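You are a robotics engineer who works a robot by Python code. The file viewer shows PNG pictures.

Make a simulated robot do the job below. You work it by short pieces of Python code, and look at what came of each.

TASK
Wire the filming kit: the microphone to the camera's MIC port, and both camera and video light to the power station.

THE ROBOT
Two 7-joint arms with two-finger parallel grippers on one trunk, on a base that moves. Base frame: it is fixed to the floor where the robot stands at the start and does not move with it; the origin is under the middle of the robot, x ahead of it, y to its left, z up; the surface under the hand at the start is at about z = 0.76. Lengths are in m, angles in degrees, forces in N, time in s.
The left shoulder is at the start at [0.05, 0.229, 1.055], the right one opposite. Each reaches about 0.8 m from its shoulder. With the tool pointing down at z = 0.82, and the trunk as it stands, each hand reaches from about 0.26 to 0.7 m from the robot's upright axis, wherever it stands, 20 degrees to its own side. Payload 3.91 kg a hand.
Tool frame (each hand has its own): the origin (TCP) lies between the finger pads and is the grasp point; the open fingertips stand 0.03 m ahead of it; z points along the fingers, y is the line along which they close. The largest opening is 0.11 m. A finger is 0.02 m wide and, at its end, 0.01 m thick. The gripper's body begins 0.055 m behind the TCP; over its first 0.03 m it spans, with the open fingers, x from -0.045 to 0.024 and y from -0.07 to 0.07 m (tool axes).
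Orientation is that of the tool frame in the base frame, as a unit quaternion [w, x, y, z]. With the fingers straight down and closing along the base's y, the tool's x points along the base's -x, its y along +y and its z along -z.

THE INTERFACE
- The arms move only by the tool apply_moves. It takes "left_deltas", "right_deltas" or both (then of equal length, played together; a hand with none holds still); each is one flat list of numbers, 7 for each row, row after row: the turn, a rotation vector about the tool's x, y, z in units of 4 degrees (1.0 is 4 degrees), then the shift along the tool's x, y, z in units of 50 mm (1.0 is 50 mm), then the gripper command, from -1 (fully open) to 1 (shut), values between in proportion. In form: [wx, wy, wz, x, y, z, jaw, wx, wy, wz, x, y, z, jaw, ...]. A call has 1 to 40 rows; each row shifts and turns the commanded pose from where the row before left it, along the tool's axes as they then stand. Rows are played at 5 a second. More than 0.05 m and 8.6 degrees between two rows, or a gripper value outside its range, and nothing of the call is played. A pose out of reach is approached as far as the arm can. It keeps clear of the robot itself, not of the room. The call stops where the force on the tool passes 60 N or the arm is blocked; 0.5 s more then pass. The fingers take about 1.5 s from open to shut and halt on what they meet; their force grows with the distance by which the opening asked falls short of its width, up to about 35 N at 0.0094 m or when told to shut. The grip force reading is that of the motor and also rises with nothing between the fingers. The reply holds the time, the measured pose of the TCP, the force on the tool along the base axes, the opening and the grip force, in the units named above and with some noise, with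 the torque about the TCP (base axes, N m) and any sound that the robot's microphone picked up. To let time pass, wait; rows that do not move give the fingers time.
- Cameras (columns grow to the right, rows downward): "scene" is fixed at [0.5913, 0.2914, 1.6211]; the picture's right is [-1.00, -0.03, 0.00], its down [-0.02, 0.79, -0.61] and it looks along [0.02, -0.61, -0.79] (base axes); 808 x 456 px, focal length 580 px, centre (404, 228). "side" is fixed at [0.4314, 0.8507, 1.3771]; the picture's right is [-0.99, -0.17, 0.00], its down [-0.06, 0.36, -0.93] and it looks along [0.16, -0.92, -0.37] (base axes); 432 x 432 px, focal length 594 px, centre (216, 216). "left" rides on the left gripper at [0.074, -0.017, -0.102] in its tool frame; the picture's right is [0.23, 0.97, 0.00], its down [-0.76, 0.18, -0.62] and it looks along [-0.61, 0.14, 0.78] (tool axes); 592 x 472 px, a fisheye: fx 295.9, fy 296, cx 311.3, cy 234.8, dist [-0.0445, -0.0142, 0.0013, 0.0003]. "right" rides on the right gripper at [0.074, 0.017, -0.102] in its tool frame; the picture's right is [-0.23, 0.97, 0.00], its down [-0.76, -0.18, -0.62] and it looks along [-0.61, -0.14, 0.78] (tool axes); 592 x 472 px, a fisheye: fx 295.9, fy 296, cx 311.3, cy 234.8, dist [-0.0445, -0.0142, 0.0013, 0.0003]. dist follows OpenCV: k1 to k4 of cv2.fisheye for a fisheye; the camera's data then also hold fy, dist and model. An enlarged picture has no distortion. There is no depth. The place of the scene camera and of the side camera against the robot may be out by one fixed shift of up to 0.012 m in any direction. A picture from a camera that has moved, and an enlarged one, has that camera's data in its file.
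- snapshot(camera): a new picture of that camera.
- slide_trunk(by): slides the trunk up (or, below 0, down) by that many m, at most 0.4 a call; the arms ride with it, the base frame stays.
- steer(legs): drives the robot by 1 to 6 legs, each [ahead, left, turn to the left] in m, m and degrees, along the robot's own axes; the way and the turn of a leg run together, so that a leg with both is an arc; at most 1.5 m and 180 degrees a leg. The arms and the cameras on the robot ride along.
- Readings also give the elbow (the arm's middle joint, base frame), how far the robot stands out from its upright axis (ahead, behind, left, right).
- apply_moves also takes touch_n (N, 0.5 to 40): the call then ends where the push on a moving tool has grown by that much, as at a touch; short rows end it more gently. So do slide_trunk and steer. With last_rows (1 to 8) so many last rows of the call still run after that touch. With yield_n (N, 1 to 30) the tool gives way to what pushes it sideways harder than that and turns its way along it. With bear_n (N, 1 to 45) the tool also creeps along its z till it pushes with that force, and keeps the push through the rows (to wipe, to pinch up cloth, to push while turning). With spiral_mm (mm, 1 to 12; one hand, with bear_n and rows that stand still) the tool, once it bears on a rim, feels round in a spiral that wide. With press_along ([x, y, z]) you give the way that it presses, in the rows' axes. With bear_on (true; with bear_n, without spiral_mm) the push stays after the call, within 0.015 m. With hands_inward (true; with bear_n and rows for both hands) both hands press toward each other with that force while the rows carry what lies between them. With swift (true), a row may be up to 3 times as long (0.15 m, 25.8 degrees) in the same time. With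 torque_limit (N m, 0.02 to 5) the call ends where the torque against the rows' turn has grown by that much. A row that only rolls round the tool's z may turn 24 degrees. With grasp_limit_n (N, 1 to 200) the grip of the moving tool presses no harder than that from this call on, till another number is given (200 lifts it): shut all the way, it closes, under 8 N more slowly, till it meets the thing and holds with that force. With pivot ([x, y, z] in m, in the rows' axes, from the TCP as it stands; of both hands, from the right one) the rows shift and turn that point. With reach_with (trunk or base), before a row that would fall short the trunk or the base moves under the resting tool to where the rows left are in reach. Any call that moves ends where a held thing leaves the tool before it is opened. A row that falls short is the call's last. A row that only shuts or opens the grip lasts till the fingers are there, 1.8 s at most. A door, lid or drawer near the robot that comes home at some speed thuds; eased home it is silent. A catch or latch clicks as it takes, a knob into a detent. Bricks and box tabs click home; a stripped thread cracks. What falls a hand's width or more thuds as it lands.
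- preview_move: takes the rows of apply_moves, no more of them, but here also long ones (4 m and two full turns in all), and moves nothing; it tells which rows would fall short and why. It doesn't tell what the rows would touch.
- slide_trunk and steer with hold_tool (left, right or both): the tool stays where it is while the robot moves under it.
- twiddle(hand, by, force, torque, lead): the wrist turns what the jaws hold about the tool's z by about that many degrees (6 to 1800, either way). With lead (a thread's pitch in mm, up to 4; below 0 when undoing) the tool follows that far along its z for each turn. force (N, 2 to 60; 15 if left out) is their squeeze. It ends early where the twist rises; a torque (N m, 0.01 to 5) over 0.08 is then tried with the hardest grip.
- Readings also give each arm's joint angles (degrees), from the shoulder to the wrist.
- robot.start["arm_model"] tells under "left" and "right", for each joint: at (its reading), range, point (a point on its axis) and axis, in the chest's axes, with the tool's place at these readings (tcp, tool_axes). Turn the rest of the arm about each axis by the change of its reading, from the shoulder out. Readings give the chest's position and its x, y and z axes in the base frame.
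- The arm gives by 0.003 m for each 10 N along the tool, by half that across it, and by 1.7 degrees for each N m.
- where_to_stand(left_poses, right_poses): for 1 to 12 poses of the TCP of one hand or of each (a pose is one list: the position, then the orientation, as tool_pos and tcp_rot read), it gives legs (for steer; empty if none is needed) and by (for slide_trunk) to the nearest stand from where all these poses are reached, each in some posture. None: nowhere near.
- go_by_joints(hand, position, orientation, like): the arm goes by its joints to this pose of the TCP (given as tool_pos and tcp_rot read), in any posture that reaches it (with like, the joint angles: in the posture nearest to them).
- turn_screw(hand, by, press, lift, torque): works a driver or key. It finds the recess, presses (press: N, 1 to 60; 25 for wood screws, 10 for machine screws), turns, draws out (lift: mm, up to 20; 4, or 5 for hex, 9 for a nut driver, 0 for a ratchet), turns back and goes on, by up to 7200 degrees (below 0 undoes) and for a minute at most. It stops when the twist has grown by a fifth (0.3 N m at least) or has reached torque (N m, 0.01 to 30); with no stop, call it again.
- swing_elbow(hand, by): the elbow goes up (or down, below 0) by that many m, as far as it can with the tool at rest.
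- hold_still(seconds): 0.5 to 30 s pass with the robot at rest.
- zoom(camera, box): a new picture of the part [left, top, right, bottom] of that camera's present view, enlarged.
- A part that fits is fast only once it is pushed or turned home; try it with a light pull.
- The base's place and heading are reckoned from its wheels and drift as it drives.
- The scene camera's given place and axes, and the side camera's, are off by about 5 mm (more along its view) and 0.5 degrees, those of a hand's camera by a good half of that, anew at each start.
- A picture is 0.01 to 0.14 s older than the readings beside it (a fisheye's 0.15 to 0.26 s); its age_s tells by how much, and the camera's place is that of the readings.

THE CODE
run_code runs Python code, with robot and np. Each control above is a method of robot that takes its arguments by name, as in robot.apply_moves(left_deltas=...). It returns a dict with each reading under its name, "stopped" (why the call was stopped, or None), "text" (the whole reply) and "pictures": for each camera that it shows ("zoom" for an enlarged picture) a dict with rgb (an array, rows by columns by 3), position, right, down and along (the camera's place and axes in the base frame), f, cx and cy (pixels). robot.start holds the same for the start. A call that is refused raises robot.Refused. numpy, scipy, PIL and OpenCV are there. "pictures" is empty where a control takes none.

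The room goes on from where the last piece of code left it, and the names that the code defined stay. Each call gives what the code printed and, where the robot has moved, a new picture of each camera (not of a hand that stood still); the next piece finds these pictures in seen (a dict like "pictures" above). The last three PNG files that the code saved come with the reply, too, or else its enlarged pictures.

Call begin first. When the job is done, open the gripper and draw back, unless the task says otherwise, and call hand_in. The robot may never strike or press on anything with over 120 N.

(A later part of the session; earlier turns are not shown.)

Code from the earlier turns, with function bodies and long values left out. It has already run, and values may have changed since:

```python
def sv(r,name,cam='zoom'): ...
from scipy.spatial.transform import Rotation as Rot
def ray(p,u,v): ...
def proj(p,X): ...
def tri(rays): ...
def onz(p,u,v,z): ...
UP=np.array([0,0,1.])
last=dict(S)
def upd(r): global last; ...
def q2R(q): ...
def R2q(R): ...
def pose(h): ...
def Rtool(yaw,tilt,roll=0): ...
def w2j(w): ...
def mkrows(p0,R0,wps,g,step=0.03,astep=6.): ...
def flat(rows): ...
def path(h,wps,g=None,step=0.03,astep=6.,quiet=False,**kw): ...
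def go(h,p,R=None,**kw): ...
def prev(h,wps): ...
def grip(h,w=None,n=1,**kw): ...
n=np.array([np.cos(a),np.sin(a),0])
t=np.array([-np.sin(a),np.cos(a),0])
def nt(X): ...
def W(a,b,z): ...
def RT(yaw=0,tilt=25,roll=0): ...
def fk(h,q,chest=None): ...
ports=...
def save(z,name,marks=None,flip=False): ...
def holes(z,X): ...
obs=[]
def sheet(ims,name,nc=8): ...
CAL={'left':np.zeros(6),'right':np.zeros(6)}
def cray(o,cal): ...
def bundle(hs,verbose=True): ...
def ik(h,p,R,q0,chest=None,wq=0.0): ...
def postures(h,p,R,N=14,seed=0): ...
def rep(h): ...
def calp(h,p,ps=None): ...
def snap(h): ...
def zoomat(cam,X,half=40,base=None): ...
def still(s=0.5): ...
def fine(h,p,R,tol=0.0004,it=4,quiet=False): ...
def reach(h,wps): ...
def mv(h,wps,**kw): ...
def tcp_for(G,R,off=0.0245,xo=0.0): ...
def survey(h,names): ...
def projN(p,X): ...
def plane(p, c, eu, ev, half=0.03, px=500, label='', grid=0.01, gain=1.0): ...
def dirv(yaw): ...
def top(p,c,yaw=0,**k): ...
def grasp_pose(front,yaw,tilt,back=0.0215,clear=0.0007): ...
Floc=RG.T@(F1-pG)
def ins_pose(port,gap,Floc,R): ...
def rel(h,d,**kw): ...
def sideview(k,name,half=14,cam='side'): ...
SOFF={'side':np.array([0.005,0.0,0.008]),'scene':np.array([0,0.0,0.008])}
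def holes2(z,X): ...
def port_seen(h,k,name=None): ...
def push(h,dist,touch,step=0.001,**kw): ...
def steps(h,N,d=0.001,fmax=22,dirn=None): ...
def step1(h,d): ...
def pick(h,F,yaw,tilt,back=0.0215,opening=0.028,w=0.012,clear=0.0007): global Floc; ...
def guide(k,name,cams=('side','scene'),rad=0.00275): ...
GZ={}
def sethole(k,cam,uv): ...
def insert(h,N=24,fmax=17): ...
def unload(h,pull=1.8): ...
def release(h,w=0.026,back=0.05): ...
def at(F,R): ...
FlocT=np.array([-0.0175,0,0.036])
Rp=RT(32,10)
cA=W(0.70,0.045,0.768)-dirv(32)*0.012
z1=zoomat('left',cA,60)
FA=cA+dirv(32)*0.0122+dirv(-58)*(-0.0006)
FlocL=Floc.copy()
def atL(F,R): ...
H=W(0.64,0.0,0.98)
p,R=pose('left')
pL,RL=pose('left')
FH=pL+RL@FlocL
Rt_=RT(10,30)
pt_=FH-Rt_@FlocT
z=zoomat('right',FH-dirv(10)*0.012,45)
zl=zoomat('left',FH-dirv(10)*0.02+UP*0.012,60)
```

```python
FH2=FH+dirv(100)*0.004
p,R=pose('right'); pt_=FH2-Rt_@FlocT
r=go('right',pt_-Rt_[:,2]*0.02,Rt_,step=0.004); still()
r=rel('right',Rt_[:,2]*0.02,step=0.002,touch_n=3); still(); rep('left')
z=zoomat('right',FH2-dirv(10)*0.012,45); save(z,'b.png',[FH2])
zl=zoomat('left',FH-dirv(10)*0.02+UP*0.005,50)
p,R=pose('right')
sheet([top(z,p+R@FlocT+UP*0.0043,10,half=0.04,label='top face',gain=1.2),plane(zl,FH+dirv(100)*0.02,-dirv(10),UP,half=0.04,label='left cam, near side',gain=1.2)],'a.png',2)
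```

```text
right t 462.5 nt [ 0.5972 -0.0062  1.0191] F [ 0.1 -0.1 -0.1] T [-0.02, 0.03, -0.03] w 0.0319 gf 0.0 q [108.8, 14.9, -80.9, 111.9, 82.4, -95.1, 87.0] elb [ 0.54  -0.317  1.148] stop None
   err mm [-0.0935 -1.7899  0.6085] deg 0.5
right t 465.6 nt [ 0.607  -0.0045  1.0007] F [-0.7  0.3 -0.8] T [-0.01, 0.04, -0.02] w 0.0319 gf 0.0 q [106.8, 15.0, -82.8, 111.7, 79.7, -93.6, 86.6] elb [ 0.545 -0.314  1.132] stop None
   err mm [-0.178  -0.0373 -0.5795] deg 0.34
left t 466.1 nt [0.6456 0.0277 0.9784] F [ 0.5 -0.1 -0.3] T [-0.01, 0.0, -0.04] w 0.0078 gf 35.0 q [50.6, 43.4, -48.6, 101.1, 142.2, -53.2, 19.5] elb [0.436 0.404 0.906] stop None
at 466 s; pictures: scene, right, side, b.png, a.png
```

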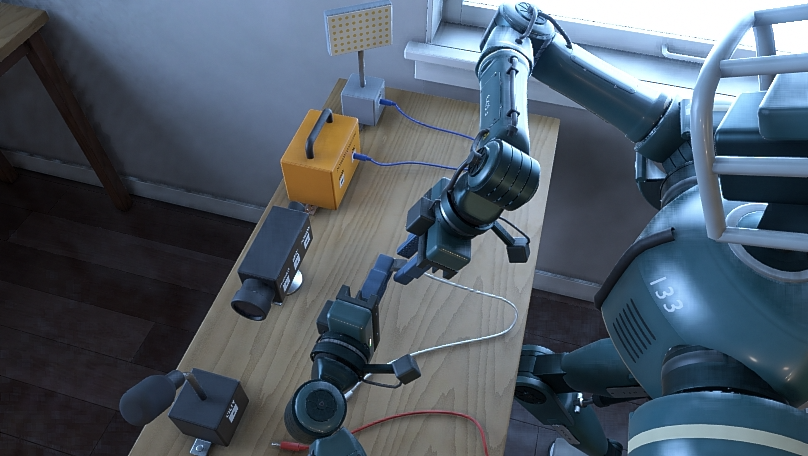

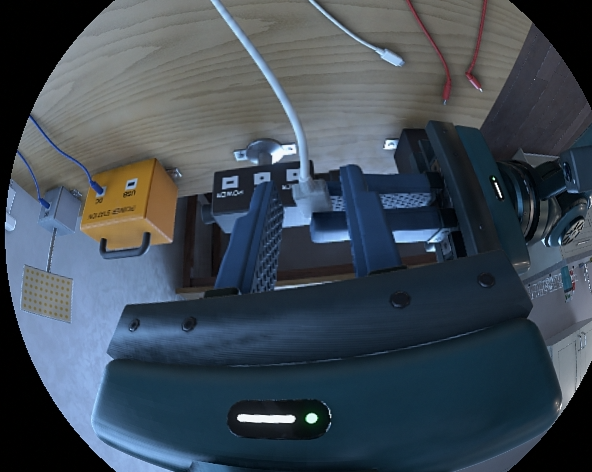

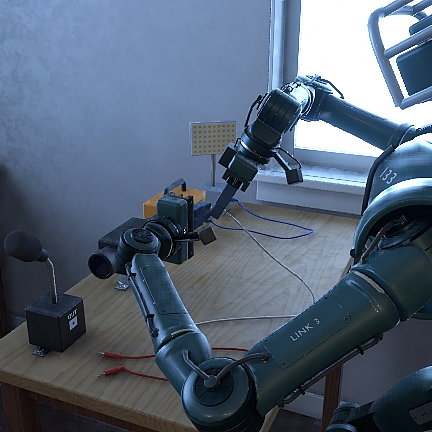

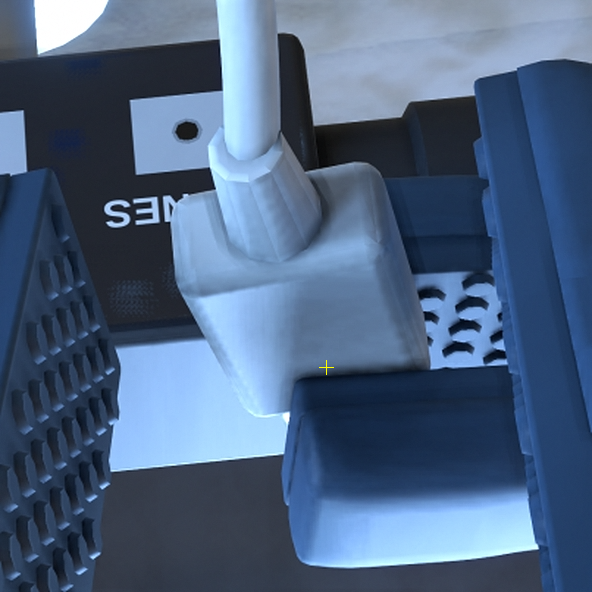

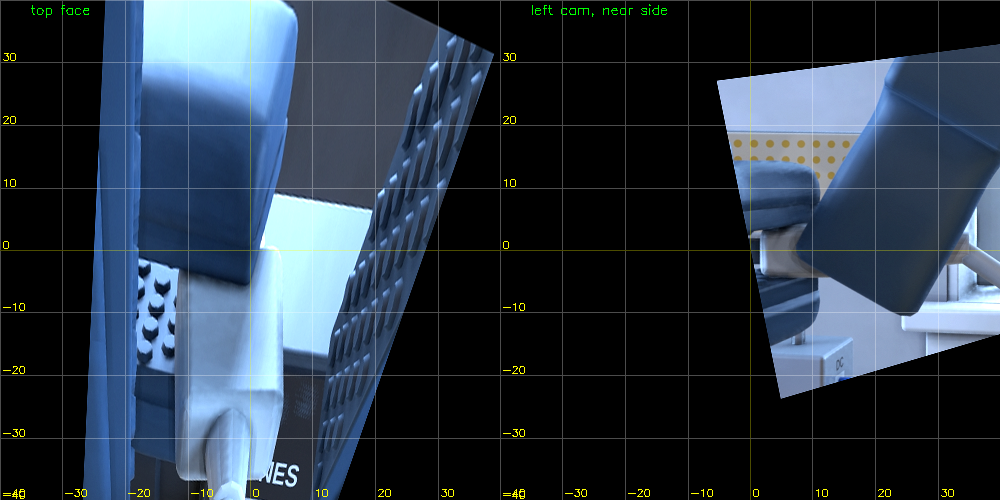

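```python
p,R=pose('right')
def tool_pt(z,uv,axis,val):
    p,R=z['pose']; o,d=ray(z,*uv); o=R.T@(o-p); d=R.T@d; return (o+d*(val-o[axis])/d[axis])*1000
print(tool_pt(z,(52,170),2,0.03),tool_pt(z,(475,85),2,0.03))
for y in (-0.016,0.016): print(proj(z,p+R@[0.01,y,0.03]))
# rear face corners of the plug on the plane 24 mm behind the front
d_=dirv(10); Fp=p+R@FlocT
for uv in [(172,203),(378,162),(181,296),(388,255)]:
    o,d=ray(z,*uv); X=o+d*((Fp@d_-0.024-o@d_)/(d@d_)); print(((X-Fp)@dirv(100)*1000).round(1),((X-Fp)[2]*1000).round(1))
print(nt(Fp-FH)*1000, nt(pose('left')[0]+pose('left')[1]@FlocL-FH)*1000)
```

```text
[  8.5321 -14.28    30.    ] [ 8.388  19.2134 30.    ]
[ 25.1967 157.6402]
[429.5453  74.1742]
-5.3 -3.5
10.9 -3.6
-5.3 4.8
10.7 4.6
[-0.533   1.8409 -0.7078] [ 0.9406  1.8942 -0.3906]
at 466 s; pictures: none, as the robot has not moved
```

```python
grip('left',None,n=2,grasp_limit_n=12)
grip('right',0.021,n=3)
grip('right',None,n=4,grasp_limit_n=200); still(); rep('right'); rep('left')
z=zoomat('right',FH2-dirv(10)*0.012,45); save(z,'a.png',[FH2])
grip('left',0.022,n=3)
pL,RL=pose('left'); r=go('left',pL-RL[:,2]*0.03+dirv(10)*0.004,RL,step=0.005); still(); rep('right')
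p,R=pose('right'); z=zoomat('right',p+R@FlocT-dirv(10)*0.012,45); save(z,'b.png',[p+R@FlocT])
zl=zoomat('left',p+R@FlocT-dirv(10)*0.008,45)
sheet([top(z,p+R@FlocT+UP*0.0043,10,half=0.04,label='top face',gain=1.2),plane(zl,p+R@FlocT+dirv(100)*0.009,-dirv(10),UP,half=0.03,grid=0.005,label='left cam, near side',gain=1.2)],'c.png',2)
```

```text
left t 466.5 nt [0.6456 0.0277 0.9784] F [0.1 0.1 0. ] T [0.02, -0.03, -0.02] w 0.0082 gf 12.2 q [50.6, 43.4, -48.6, 101.0, 142.2, -53.2, 19.5] elb [0.436 0.404 0.906] stop None
right t 467.5 nt [ 0.6071 -0.0047  1.0007] F [ 0.3  0.5 -0.3] T [-0.02, 0.01, 0.01] w 0.0209 gf 0.1 q [106.8, 15.0, -82.8, 111.7, 79.7, -93.6, 86.6] elb [ 0.545 -0.314  1.132] stop None
right t 468.7 nt [ 0.607  -0.0046  1.0007] F [-0.1  0.6 -0.3] T [0.02, -0.03, 0.02] w 0.0157 gf 35.1 q [106.8, 15.0, -82.8, 111.7, 79.7, -93.6, 86.6] elb [ 0.545 -0.314  1.132] stop None
right t 469.2 nt [ 0.607  -0.0046  1.0007] F [0.2 0.6 0.2] T [0.02, 0.02, 0.02] w 0.0157 gf 35.0 q [106.8, 15.0, -82.8, 111.7, 79.7, -93.5, 86.6] elb [ 0.545 -0.314  1.132] stop None
left t 469.2 nt [0.6457 0.0276 0.9784] F [ 1.  -1.   0.1] T [0.0, -0.03, 0.02] w 0.0084 gf 12.4 q [50.6, 43.4, -48.6, 101.1, 142.1, -53.2, 19.5] elb [0.436 0.404 0.906] stop None
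left t 470.2 nt [0.6457 0.0276 0.9784] F [-0.   0.6  0.4] T [-0.02, 0.0, 0.01] w 0.0219 gf 0.1 q [50.6, 43.4, -48.6, 101.1, 142.1, -53.2, 19.5] elb [0.436 0.404 0.906] stop None
left t 472.1 nt [0.6494 0.0566 0.9774] F [ 0.7 -0.   0.4] T [-0.02, -0.01, -0.02] w 0.0219 gf 0.0 q [49.4, 45.8, -45.8, 98.7, 144.4, -58.0, 17.8] elb [0.425 0.411 0.91 ] stop None
   err mm [-3.0153 -0.8493 -1.0138] deg 0.0
right t 472.6 nt [ 0.6071 -0.0047  1.0007] F [-1.3 -0.  -0.2] T [0.0, 0.02, 0.02] w 0.0157 gf 34.8 q [106.8, 15.0, -82.8, 111.7, 79.7, -93.6, 86.6] elb [ 0.545 -0.314  1.132] stop None
at 473 s; pictures: scene, right, left, side, a.png, b.png, c.png
```

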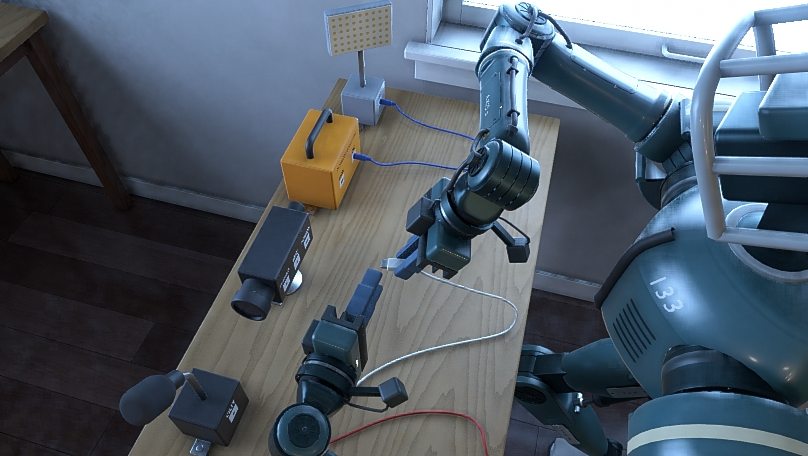

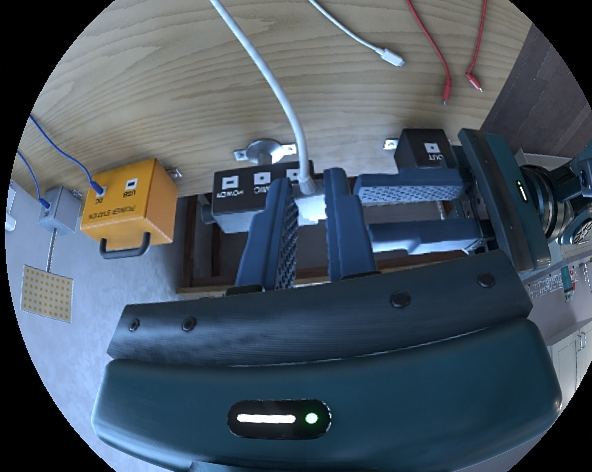

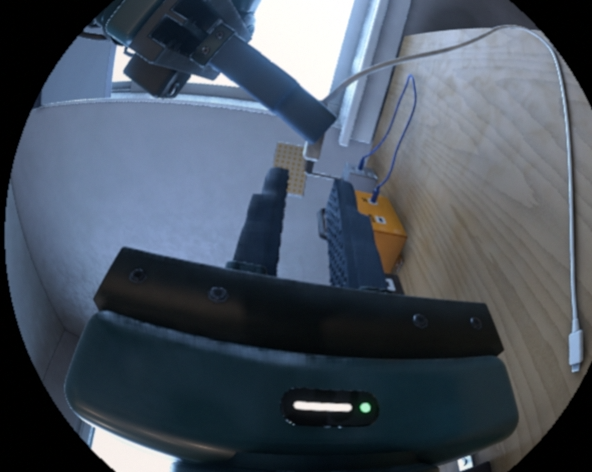

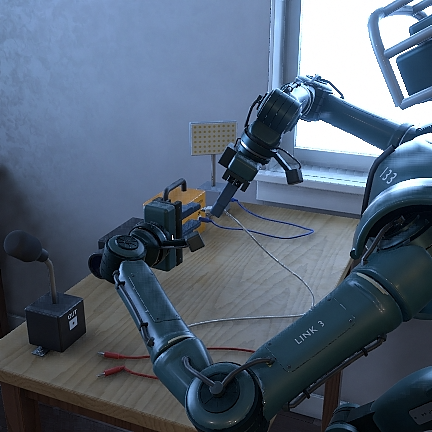

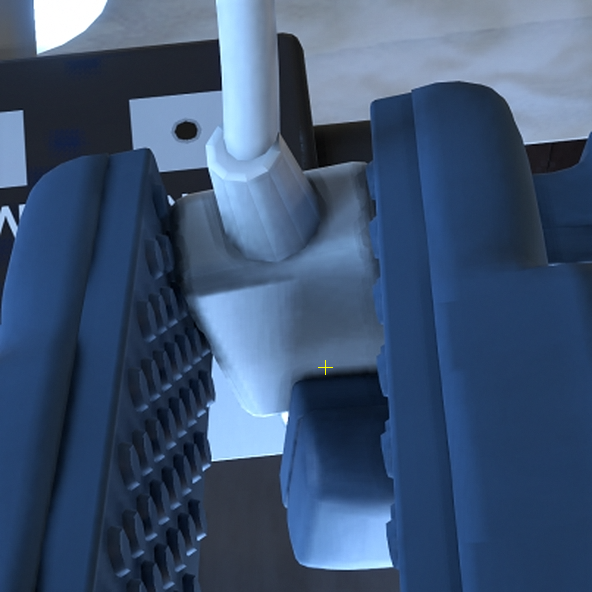

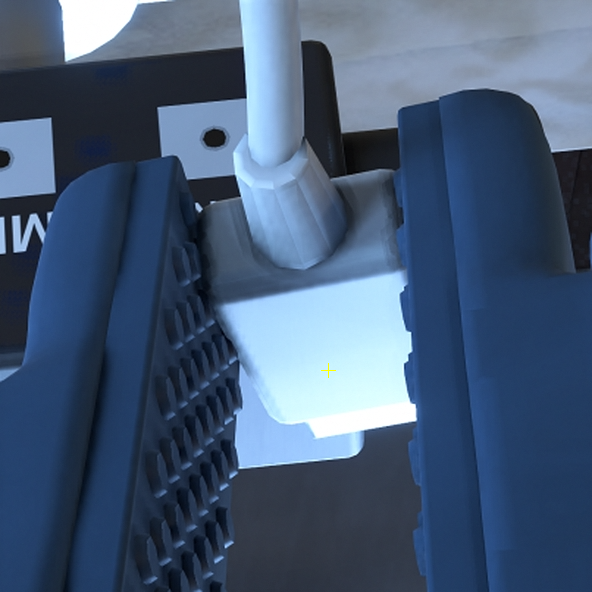

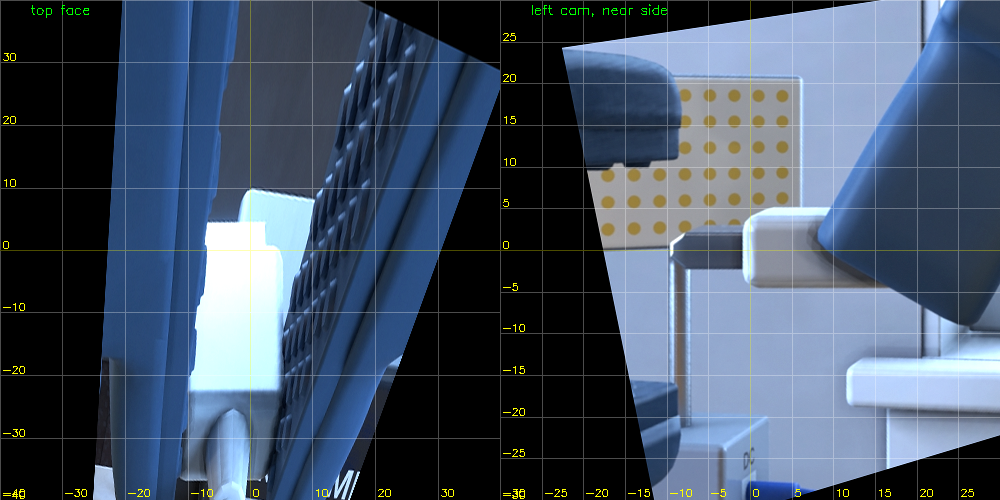

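```python
OFF={}
for h in ('left','right'):
    D=np.array([o['pose'][1].T@(o['z']['position']-o['pose'][0]) for o in obs if o['h']==h]); D=np.unique(D.round(5),axis=0)
    print(h,len(D),D.mean(0)*1000,D.std(0)*1000); OFF[h]=D.mean(0)
b=robot.snapshot(camera='right')['pictures']['right']; p,R=pose('right'); print(R.T@(b['position']-p)*1000)
print(R.T@np.array([b['right'],b['down'],b['along']]).T)
print(nt(fk('right',last['right_joint angles'])[0]-p)*1000)
```

```text
left 9 [  73.8689  -16.4011 -101.8822] [0.4134 0.4963 0.8834]
right 19 [  73.0263   17.7295 -102.1389] [0.8509 0.8471 0.811 ]
[  72.9248   19.1491 -101.7152]
[[-0.2264 -0.7615 -0.6073]
 [ 0.974  -0.179  -0.1385]
 [-0.0032 -0.623   0.7823]]
[-0.6858  1.4277  0.2695]
at 473 s; pictures: none, as the robot has not moved
```

```python
RC={}
for h in ('left','right'):
    Ms=[o['pose'][1].T@np.array([o['base']['right'],o['base']['down'],o['base']['along']]).T for o in obs if o['h']==h and 'base' in o]
    RC[h]=Rot.from_matrix(np.array(Ms)).mean().as_matrix(); print(h,np.degrees([Rot.from_matrix(RC[h].T@M).magnitude() for M in Ms]).max())
def calp(h,p,raw):
    pp,R=pose(h); Rraw=Rot.from_matrix(np.array([raw['right'],raw['down'],raw['along']]).T).as_matrix()
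    Q=R@Rot.from_rotvec(CAL[h][3:]).as_matrix()@RC[h]@Rraw.T; p=dict(p)
    p['position']=pp+R@(OFF[h]+CAL[h][:3])
    for k in ('right','down','along'): p[k]=Q@p[k]
    p['pose']=(pp,R); p['raw']=raw; return p
def snap(h):
    p=robot.snapshot(camera=h)['pictures'][h]
    return calp(h,p,p) if h in CAL else p
def zoomat(cam,X,half=40):
    p=snap(cam); u,v=proj(p,X) if len(X)==3 else X; H_,Wd=p['rgb'].shape[:2]
    u=np.clip(u,half,Wd-half); v=np.clip(v,half,H_-half)
    z=robot.zoom(camera=cam,box=[int(u-half),int(v-half),int(u+half),int(v+half)])['pictures']['zoom']
    return calp(cam,z,p['raw']) if cam in CAL else z
r=mv('left',[(W(0.62,0.16,1.0),RT(10,-5,-45)),(W(0.52,0.33,0.98),RT(15,0,-5))])
r=mv('left',[(W(0.40,0.44,0.92),RT(25,0))])
Floc=FlocT+np.array([-0.0007,0.0013,0.0]); PK='USB'; Ri=RT(0,30)
r=mv('right',[at(W(0.70,-0.14,0.88),RT(5,30)),at(ports[PK]-n*0.06+t*0.01+UP*0.005,Ri),at(ports[PK]-n*0.036+t*0.008,Ri)],step=0.012,astep=2); still()
def look(h,k,topz,name='a.png'):
    still(); p,R=pose(h); F=p+R@Floc
    z=zoomat(h,(F+ports[k])/2,42)
    sheet([top(z,F+UP*topz,0,half=0.028,grid=0.004,px=560,label='plug top face'),plane(z,ports[k],-t,UP,half=0.014,grid=0.002,px=560,label='port face')],name,2)
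    print('port minus front mm',nt(ports[k]-F)*1000,'rot err',np.degrees(nt(Rot.from_matrix(Ri@R.T).as_rotvec()))); return z
z=look('right',PK,0.0043)
```

```text
left 0.23660442509107582
right 0.2622935342191421
left t 476.1 nt [0.5205 0.3324 0.9792] F [ 0.  -0.5 -0.3] T [-0.03, -0.01, 0.0] w 0.0219 gf 0.1 q [80.5, 85.3, -54.7, 122.2, 107.1, -107.9, 55.2] elb [0.289 0.508 1.05 ] stop None
   err mm [ 1.0941  2.1631 -0.8   ] deg 0.33
left t 477.7 nt [0.399  0.4393 0.9216] F [0.  0.  0.1] T [0.0, -0.06, 0.01] w 0.0219 gf 0.0 q [81.5, 121.8, -71.2, 131.1, 100.9, -95.3, 34.8] elb [0.101 0.47  1.079] stop None
   err mm [-1.1084 -0.4857  1.6   ] deg 0.31
right t 484.6 nt [ 0.7429 -0.2619  0.829 ] F [-0.2 -0.5  0.4] T [-0.02, -0.01, -0.01] w 0.0157 gf 34.6 q [84.9, 52.4, -94.3, 105.1, 58.7, -66.4, 60.7] elb [ 0.455 -0.492  1.036] stop None
   err mm [-1.5434  2.3284  1.0623] deg 0.15
port minus front mm [37.7694 -9.6078 -0.7397] rot err [ 0.127  -0.2036  0.0279]
at 486 s; pictures: scene, right, left, side, a.png
```

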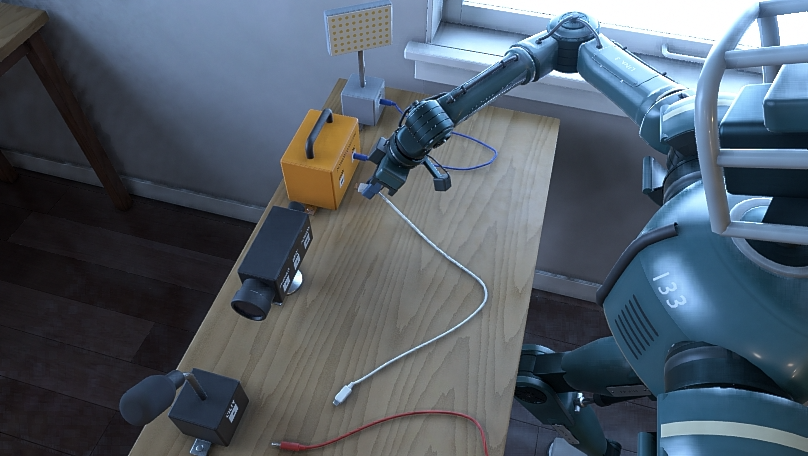

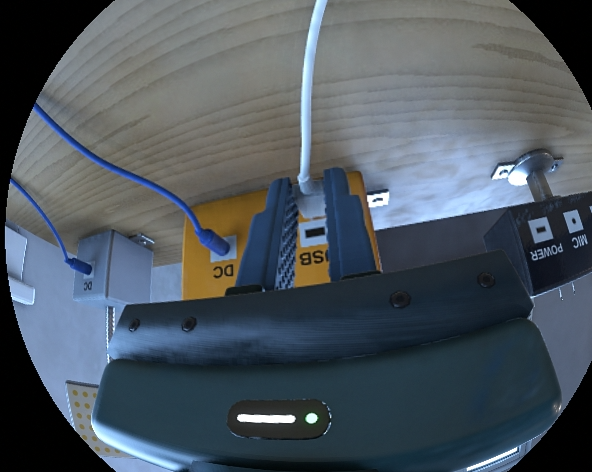

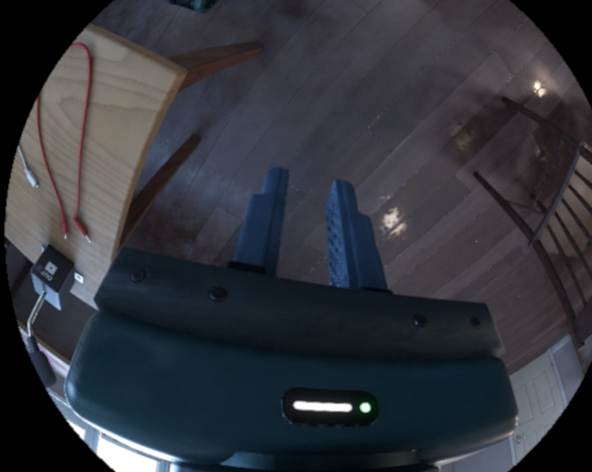

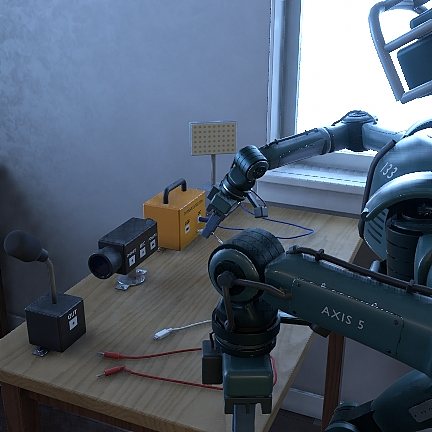

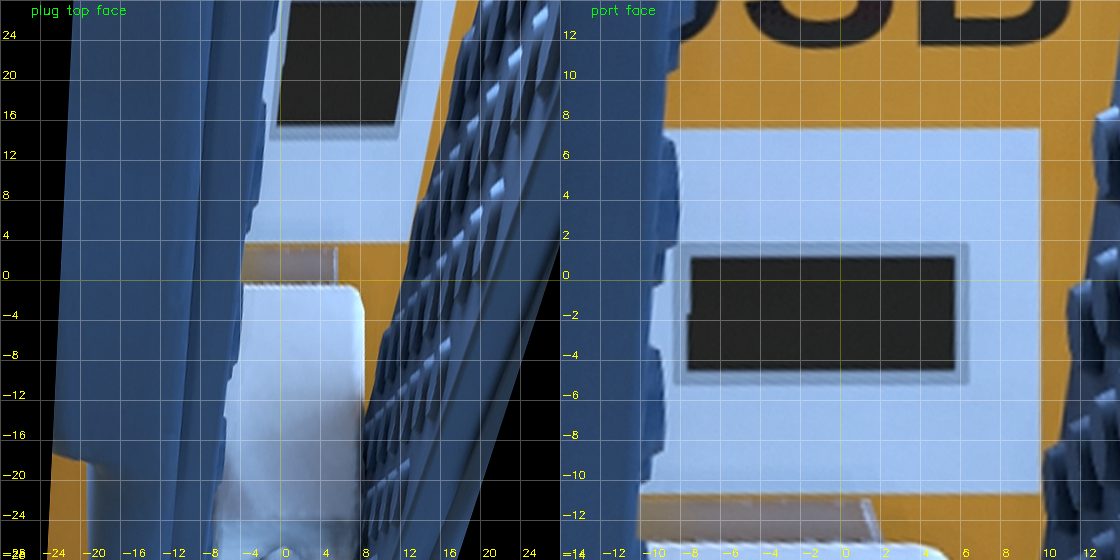

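```python
zs=zoomat('side',ports[PK]+SOFF['side']-n*0.008,16); save(zs,'a.png'); GZ['side']=zs
zc=zoomat('scene',ports[PK]+np.array([0.003,0,-0.008])-n*0.008,18); save(zc,'b.png'); GZ['scene']=zc
X=ports[PK]+t*0.0009-UP*0.0015
p,R=pose('right'); rel('right',X-n*0.0135-(p+R@Floc),step=0.004); still()
z=look('right',PK,0.0043,'c.png')
```

```text
right t 487.5 nt [ 0.7675 -0.2718  0.8285] F [ 0.1  0.4 -0.1] T [-0.03, -0.01, 0.02] w 0.0157 gf 34.9 q [84.4, 50.5, -93.7, 98.9, 60.4, -64.4, 56.5] elb [ 0.463 -0.484  1.032] stop None
   err mm [-0.2918 -0.9545  1.9397] deg 0.11
port minus front mm [13.8232  0.2652 -0.1397] rot err [ 0.127  -0.2036  0.0279]
at 489 s; pictures: scene, right, side, a.png, b.png, c.png
```

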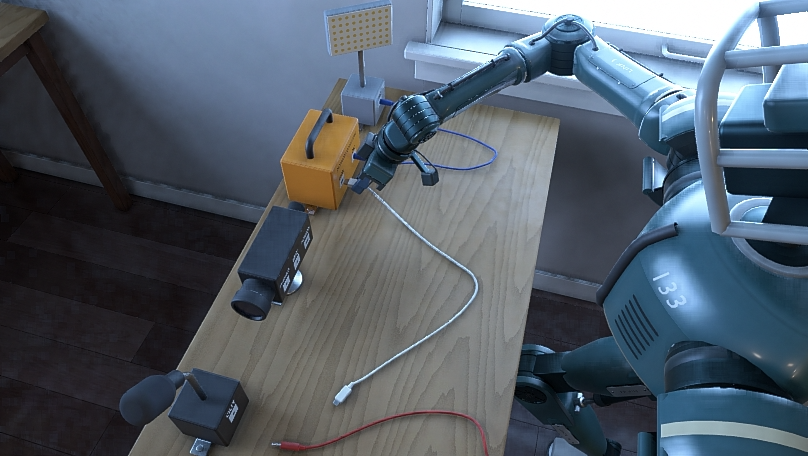

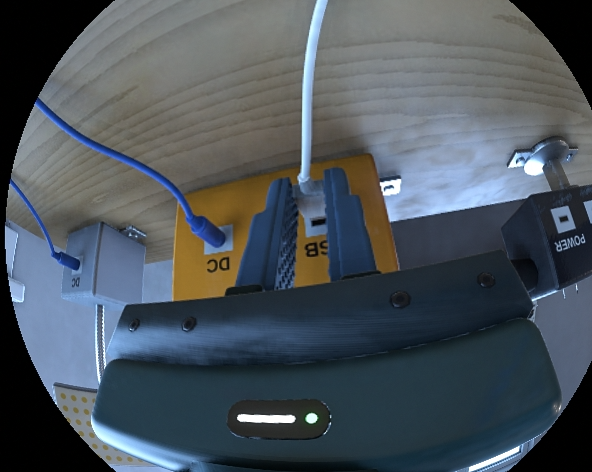

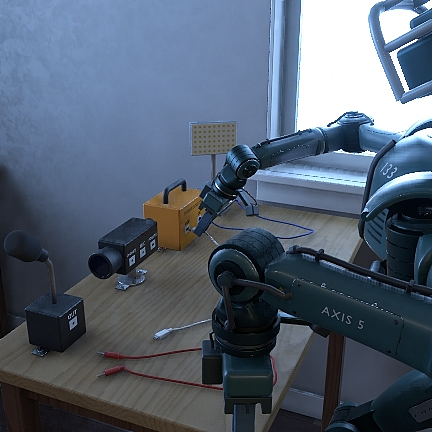

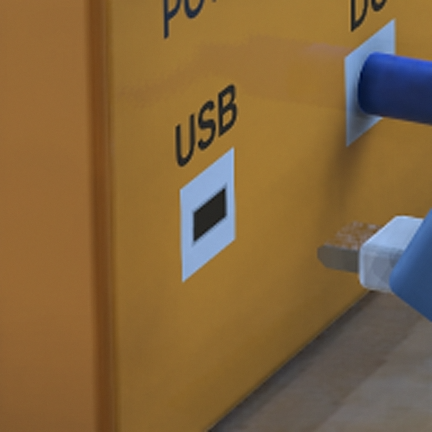

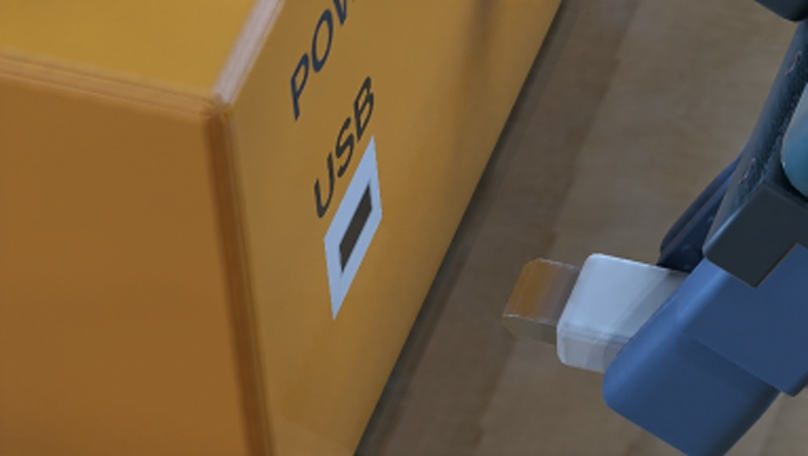

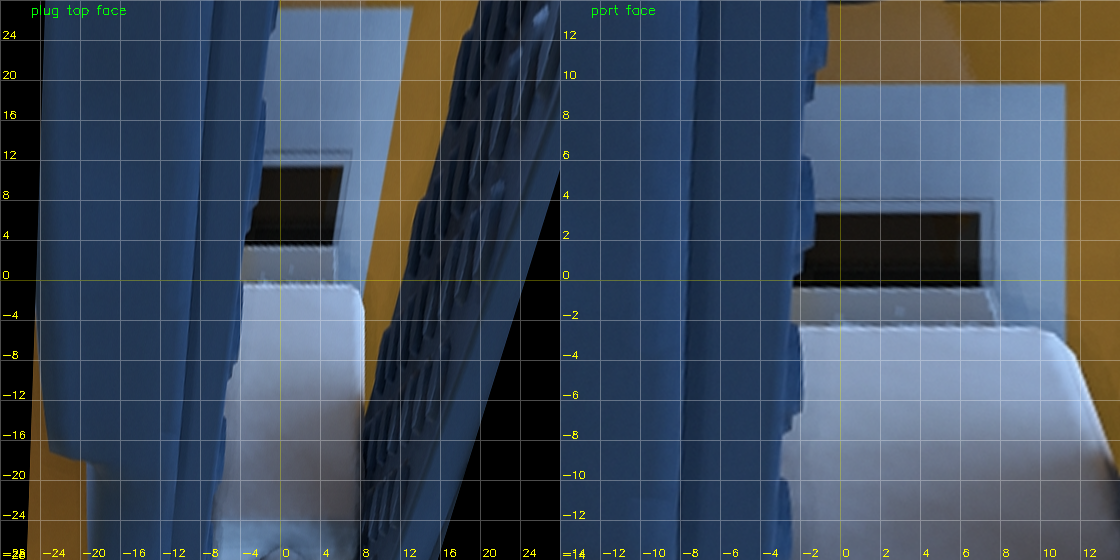

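```python
sethole('USB','side',(210,213.5)); sethole('USB','scene',(355.5,228))
guide('USB','a.png',rad=0.00225)
```

```text
[-0.1395  0.      8.672 ]
[ 4.2398  0.     -9.1495]
at 489 s; pictures: a.png
```

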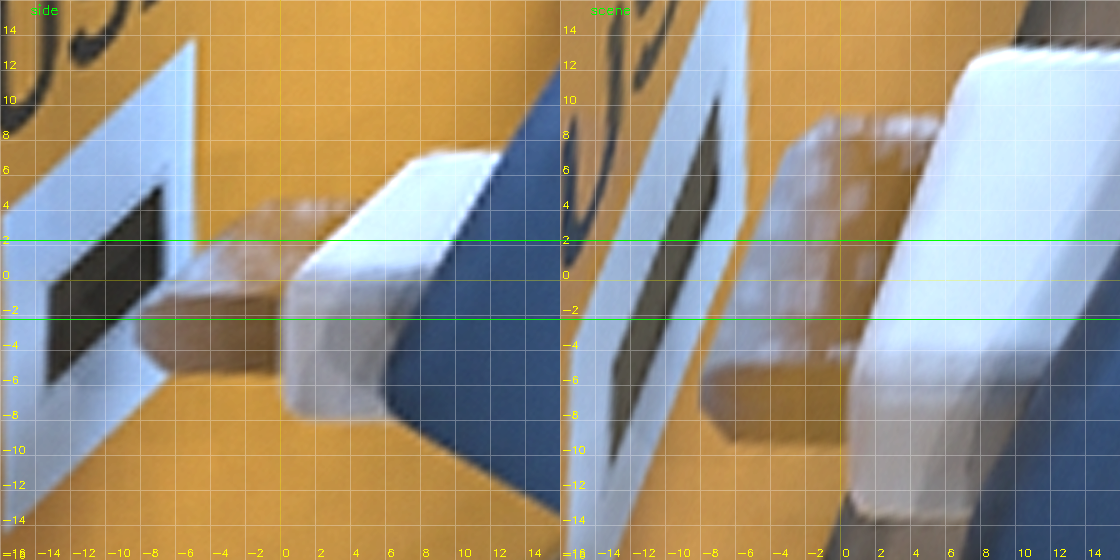

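```python
rel('right',UP*0.0002,quiet=True)
print(insert('right',N=26,fmax=19))
zs=sideview(PK,'b.png')
```

```text
gap [11.4  0.2  0.1] F [ 0.3 -0.   0.5] []
gap [11.2  0.9  0.1] F [ 0.2  0.5 -0.8] []
gap [10.6 -0.   1.4] F [-0.5  0.6  0.1] []
gap [ 8.6  0.1 -0.6] F [-0.6 -0.8  0.9] []
gap [8.9 1.3 0.8] F [-0.4 -0.2  0. ] []
gap [8.7 0.1 1.5] F [-3.  -0.2  0. ] []
gap [ 7.   0.5 -0.2] F [-2.8  0.1  0.1] []
gap [6.8 0.3 0.3] F [-5.4  0.1 -1.1] []
gap [6.8 0.3 0.3] F [-5.9  0.1  0.3] []
gap [6.2 0.1 0.4] F [-6.4 -0.7  0.1] []
gap [5.9 0.1 0.4] F [-8.2 -1.6  1.1] []
gap [ 5.2  0.1 -0.1] F [-9.5  0.6  0.7] []
gap [ 4.9  0.2 -0.2] F [-9.6  0.7  0.5] []
gap [ 4.1 -0.6  1.1] F [-11.9   1.    1.8] []
gap [2.  0.4 0.7] F [-9.3 -0.6  1. ] []
gap [-0.9  1.1  1. ] F [-8.8 -0.3  0.8] ['heard: snap']
gap [-0.2  0.4  0.7] F [-7.5 -0.4  0.8] []
gap [-0.2  0.3  0.7] F [-12.8  -0.6   1.7] []
gap [-0.2  0.3  0.6] F [-16.1  -1.1   2.1] []
gap [-0.3  0.3  0.6] F [-15.1  -0.5   1.9] []
gap [-0.3  0.3  0.6] F [-20.9   0.    2.5] []
True
at 508 s; pictures: scene, right, side, b.png
```

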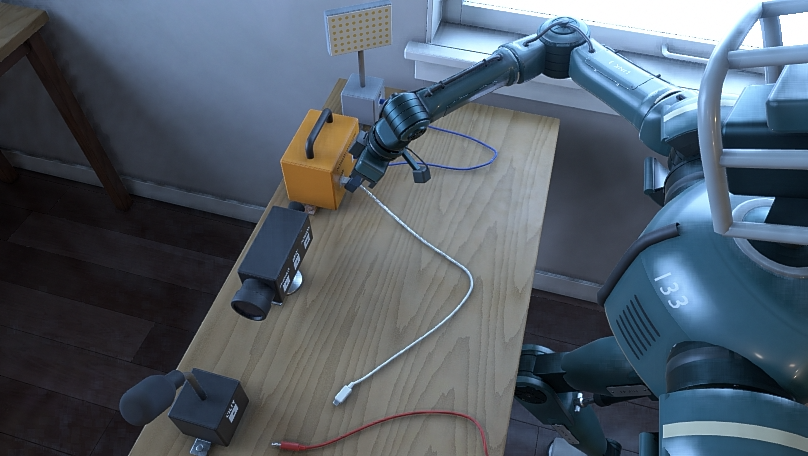

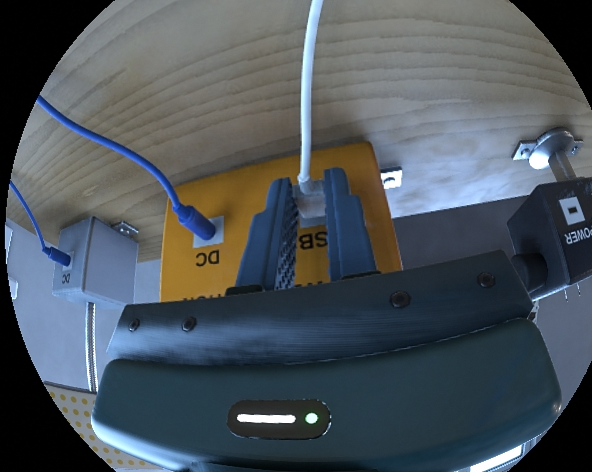

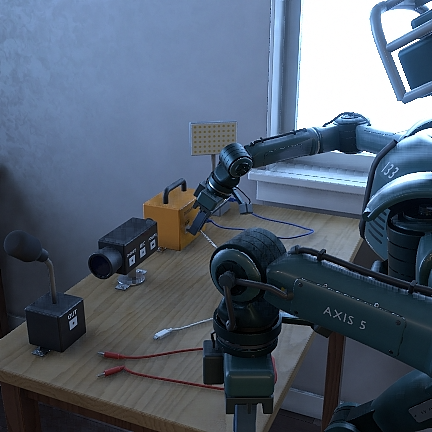

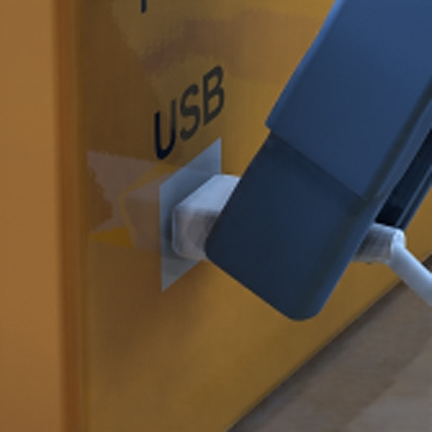

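```python
unload('right'); release('right',w=0.030)
zs=sideview(PK,'b.png')
r=mv('right',[(W(0.62,-0.25,1.02),RT(10,25))])
r=mv('left',[(W(0.48,0.33,0.98),RT(25,0)),(W(0.66,0.16,0.93),RT(45,0)),(W(0.69,0.145,0.85),RT(55,-3))],g=w2j(0.06)); still()
cC=W(0.68,0.115,0.765)
z1=zoomat('left',cC,60); z2=zoomat('scene',cC,25); save(z2,'c.png'); sheet([top(z1,cC,55)],'a.png',1)
```

```text
gap [-0.2  0.3  0.7] F [-15.7  -0.1   1.8] []
gap [-0.3  0.3  0.7] F [-10.3  -0.5   1.5] []
gap [-0.3  0.5  0.6] F [-5.  -0.3  0.1] []
gap [-0.2  0.5  0.6] F [-5.4  0.   0.4] []
gap [-0.3  0.5  0.6] F [-3.9  1.4 -0.9] []
gap [-0.2  0.4  0.6] F [-0.6  1.2 -0.3] []
gap [-0.3  0.4  0.7] F [ 2.6 -0.6  0. ] []
gap [-0.2  0.4  0.6] F [1.1 0.3 1.7] []
right t 516.0 nt [ 0.7811 -0.272   0.8271] F [-0.4 -0.6 -0.3] T [0.01, 0.01, 0.02] w 0.0299 gf 0.1 q [83.9, 48.9, -92.9, 95.5, 60.8, -63.9, 54.8] elb [ 0.47  -0.476  1.032] stop None
right t 517.8 nt [ 0.7576 -0.2721  0.8696] F [1.4 0.1 0.7] T [-0.03, -0.01, -0.06] w 0.0299 gf 0.0 q [89.4, 52.7, -92.3, 102.9, 64.4, -69.2, 55.9] elb [ 0.457 -0.492  1.049] stop None
   err mm [ 1.4654 -0.59   -0.7347] deg 0.0
right t 519.7 nt [ 0.6219 -0.2507  1.0212] F [ 0.3  0.2 -0.1] T [0.0, 0.03, 0.01] w 0.0299 gf 0.2 q [105.1, 61.4, -78.4, 124.0, 89.9, -91.5, 53.6] elb [ 0.413 -0.519  1.106] stop None
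   err mm [ 1.7301 -1.1257  1.2   ] deg 0.15
left t 523.5 nt [0.6912 0.143  0.8441] F [ 0.1 -0.2 -0.1] T [0.01, -0.02, 0.02] w 0.0603 gf 0.1 q [81.2, 37.8, -79.8, 91.4, 86.3, -94.4, 107.4] elb [0.504 0.375 1.011] stop None
   err mm [ 0.73   -2.2264 -5.9   ] deg 0.42
at 524 s; pictures: scene, right, left, side, b.png, c.png, a.png
```

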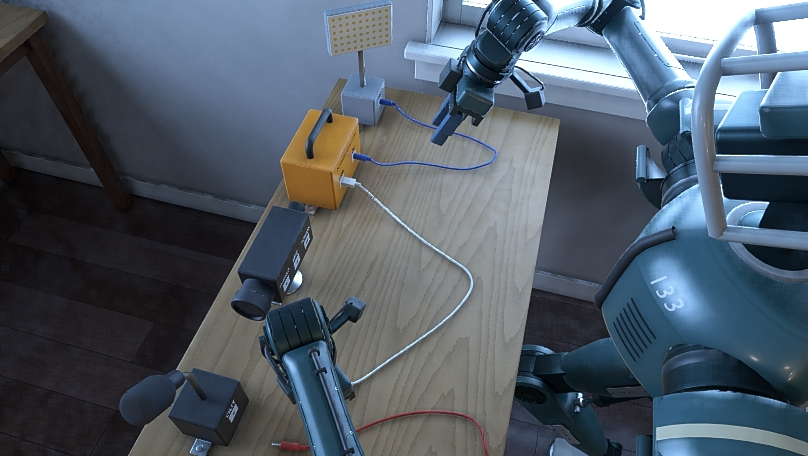

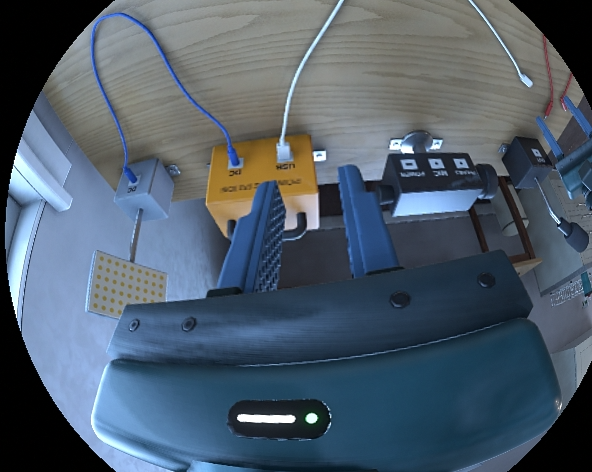

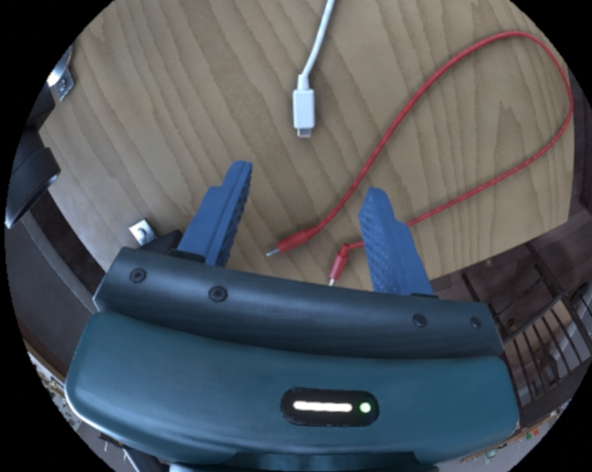

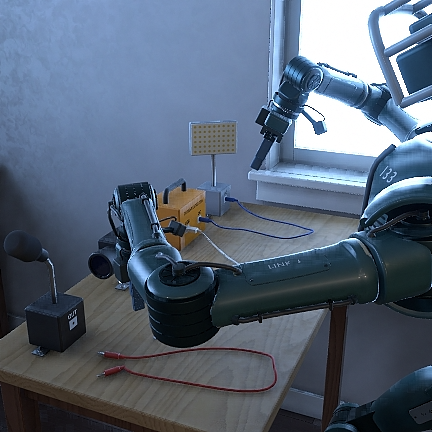

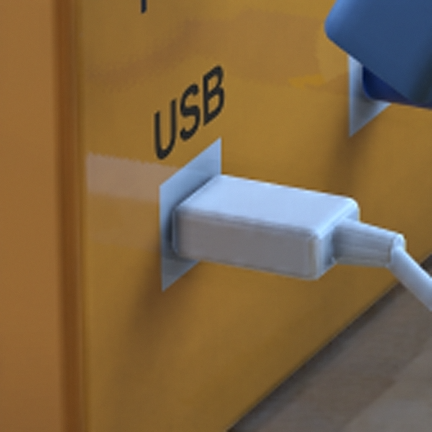

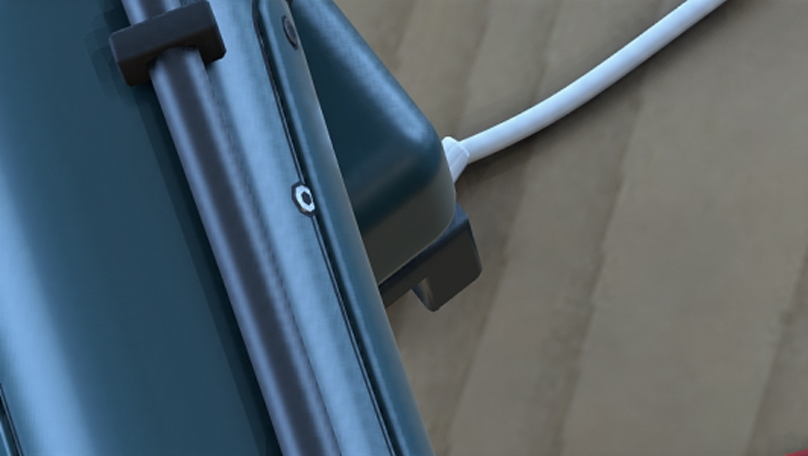

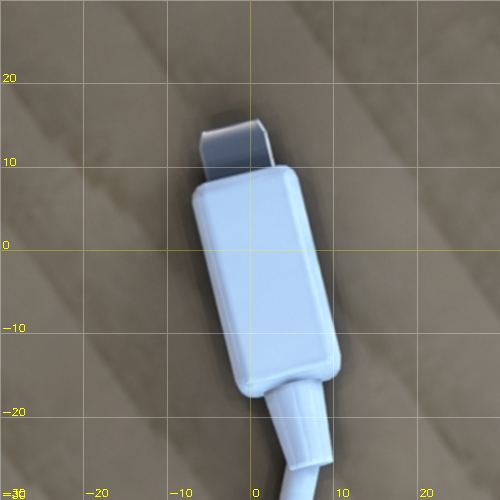

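```python
FC=cC+dirv(55)*0.0084+dirv(-35)*(-0.0007); FC[2]=0.7635; print(nt(FC))
r=mv('left',[(W(0.62,0.22,0.95),RT(40,0)),(W(0.48,0.36,0.98),RT(25,0)),(W(0.38,0.45,0.90),RT(25,0))])
still(); zs=zoomat('side',FC+UP*0.008-dirv(67)*0.01,18); save(zs,'b.png')
r=mv('right',[(W(0.66,-0.02,0.95),RT(40,15)),(W(0.685,0.125,0.845),RT(67,5))],g=w2j(0.06)); still()
z1=zoomat('right',FC-dirv(67)*0.01,55); sheet([top(z1,FC+UP*0.0035,67,px=600,grid=0.005)],'a.png',1)
```

```text
[0.6842 0.1223 0.7635]
left t 528.0 nt [0.3806 0.4511 0.9038] F [1.  0.  0.6] T [-0.04, 0.0, 0.0] w 0.0603 gf 0.1 q [88.5, 125.3, -78.4, 131.2, 97.6, -97.4, 31.3] elb [0.084 0.464 1.055] stop None
   err mm [0.8289 0.9323 3.8   ] deg 0.23
right t 532.1 nt [0.6819 0.125  0.8433] F [-0.   0.2 -0.5] T [-0.01, 0.02, 0.01] w 0.06 gf 0.1 q [88.3, -14.3, -90.0, 53.4, 88.1, -84.8, 1.2] elb [ 0.545 -0.16   1.037] stop None
   err mm [-3.0437  0.7036 -1.7   ] deg 0.47
at 533 s; pictures: scene, right, left, side, b.png, a.png
```

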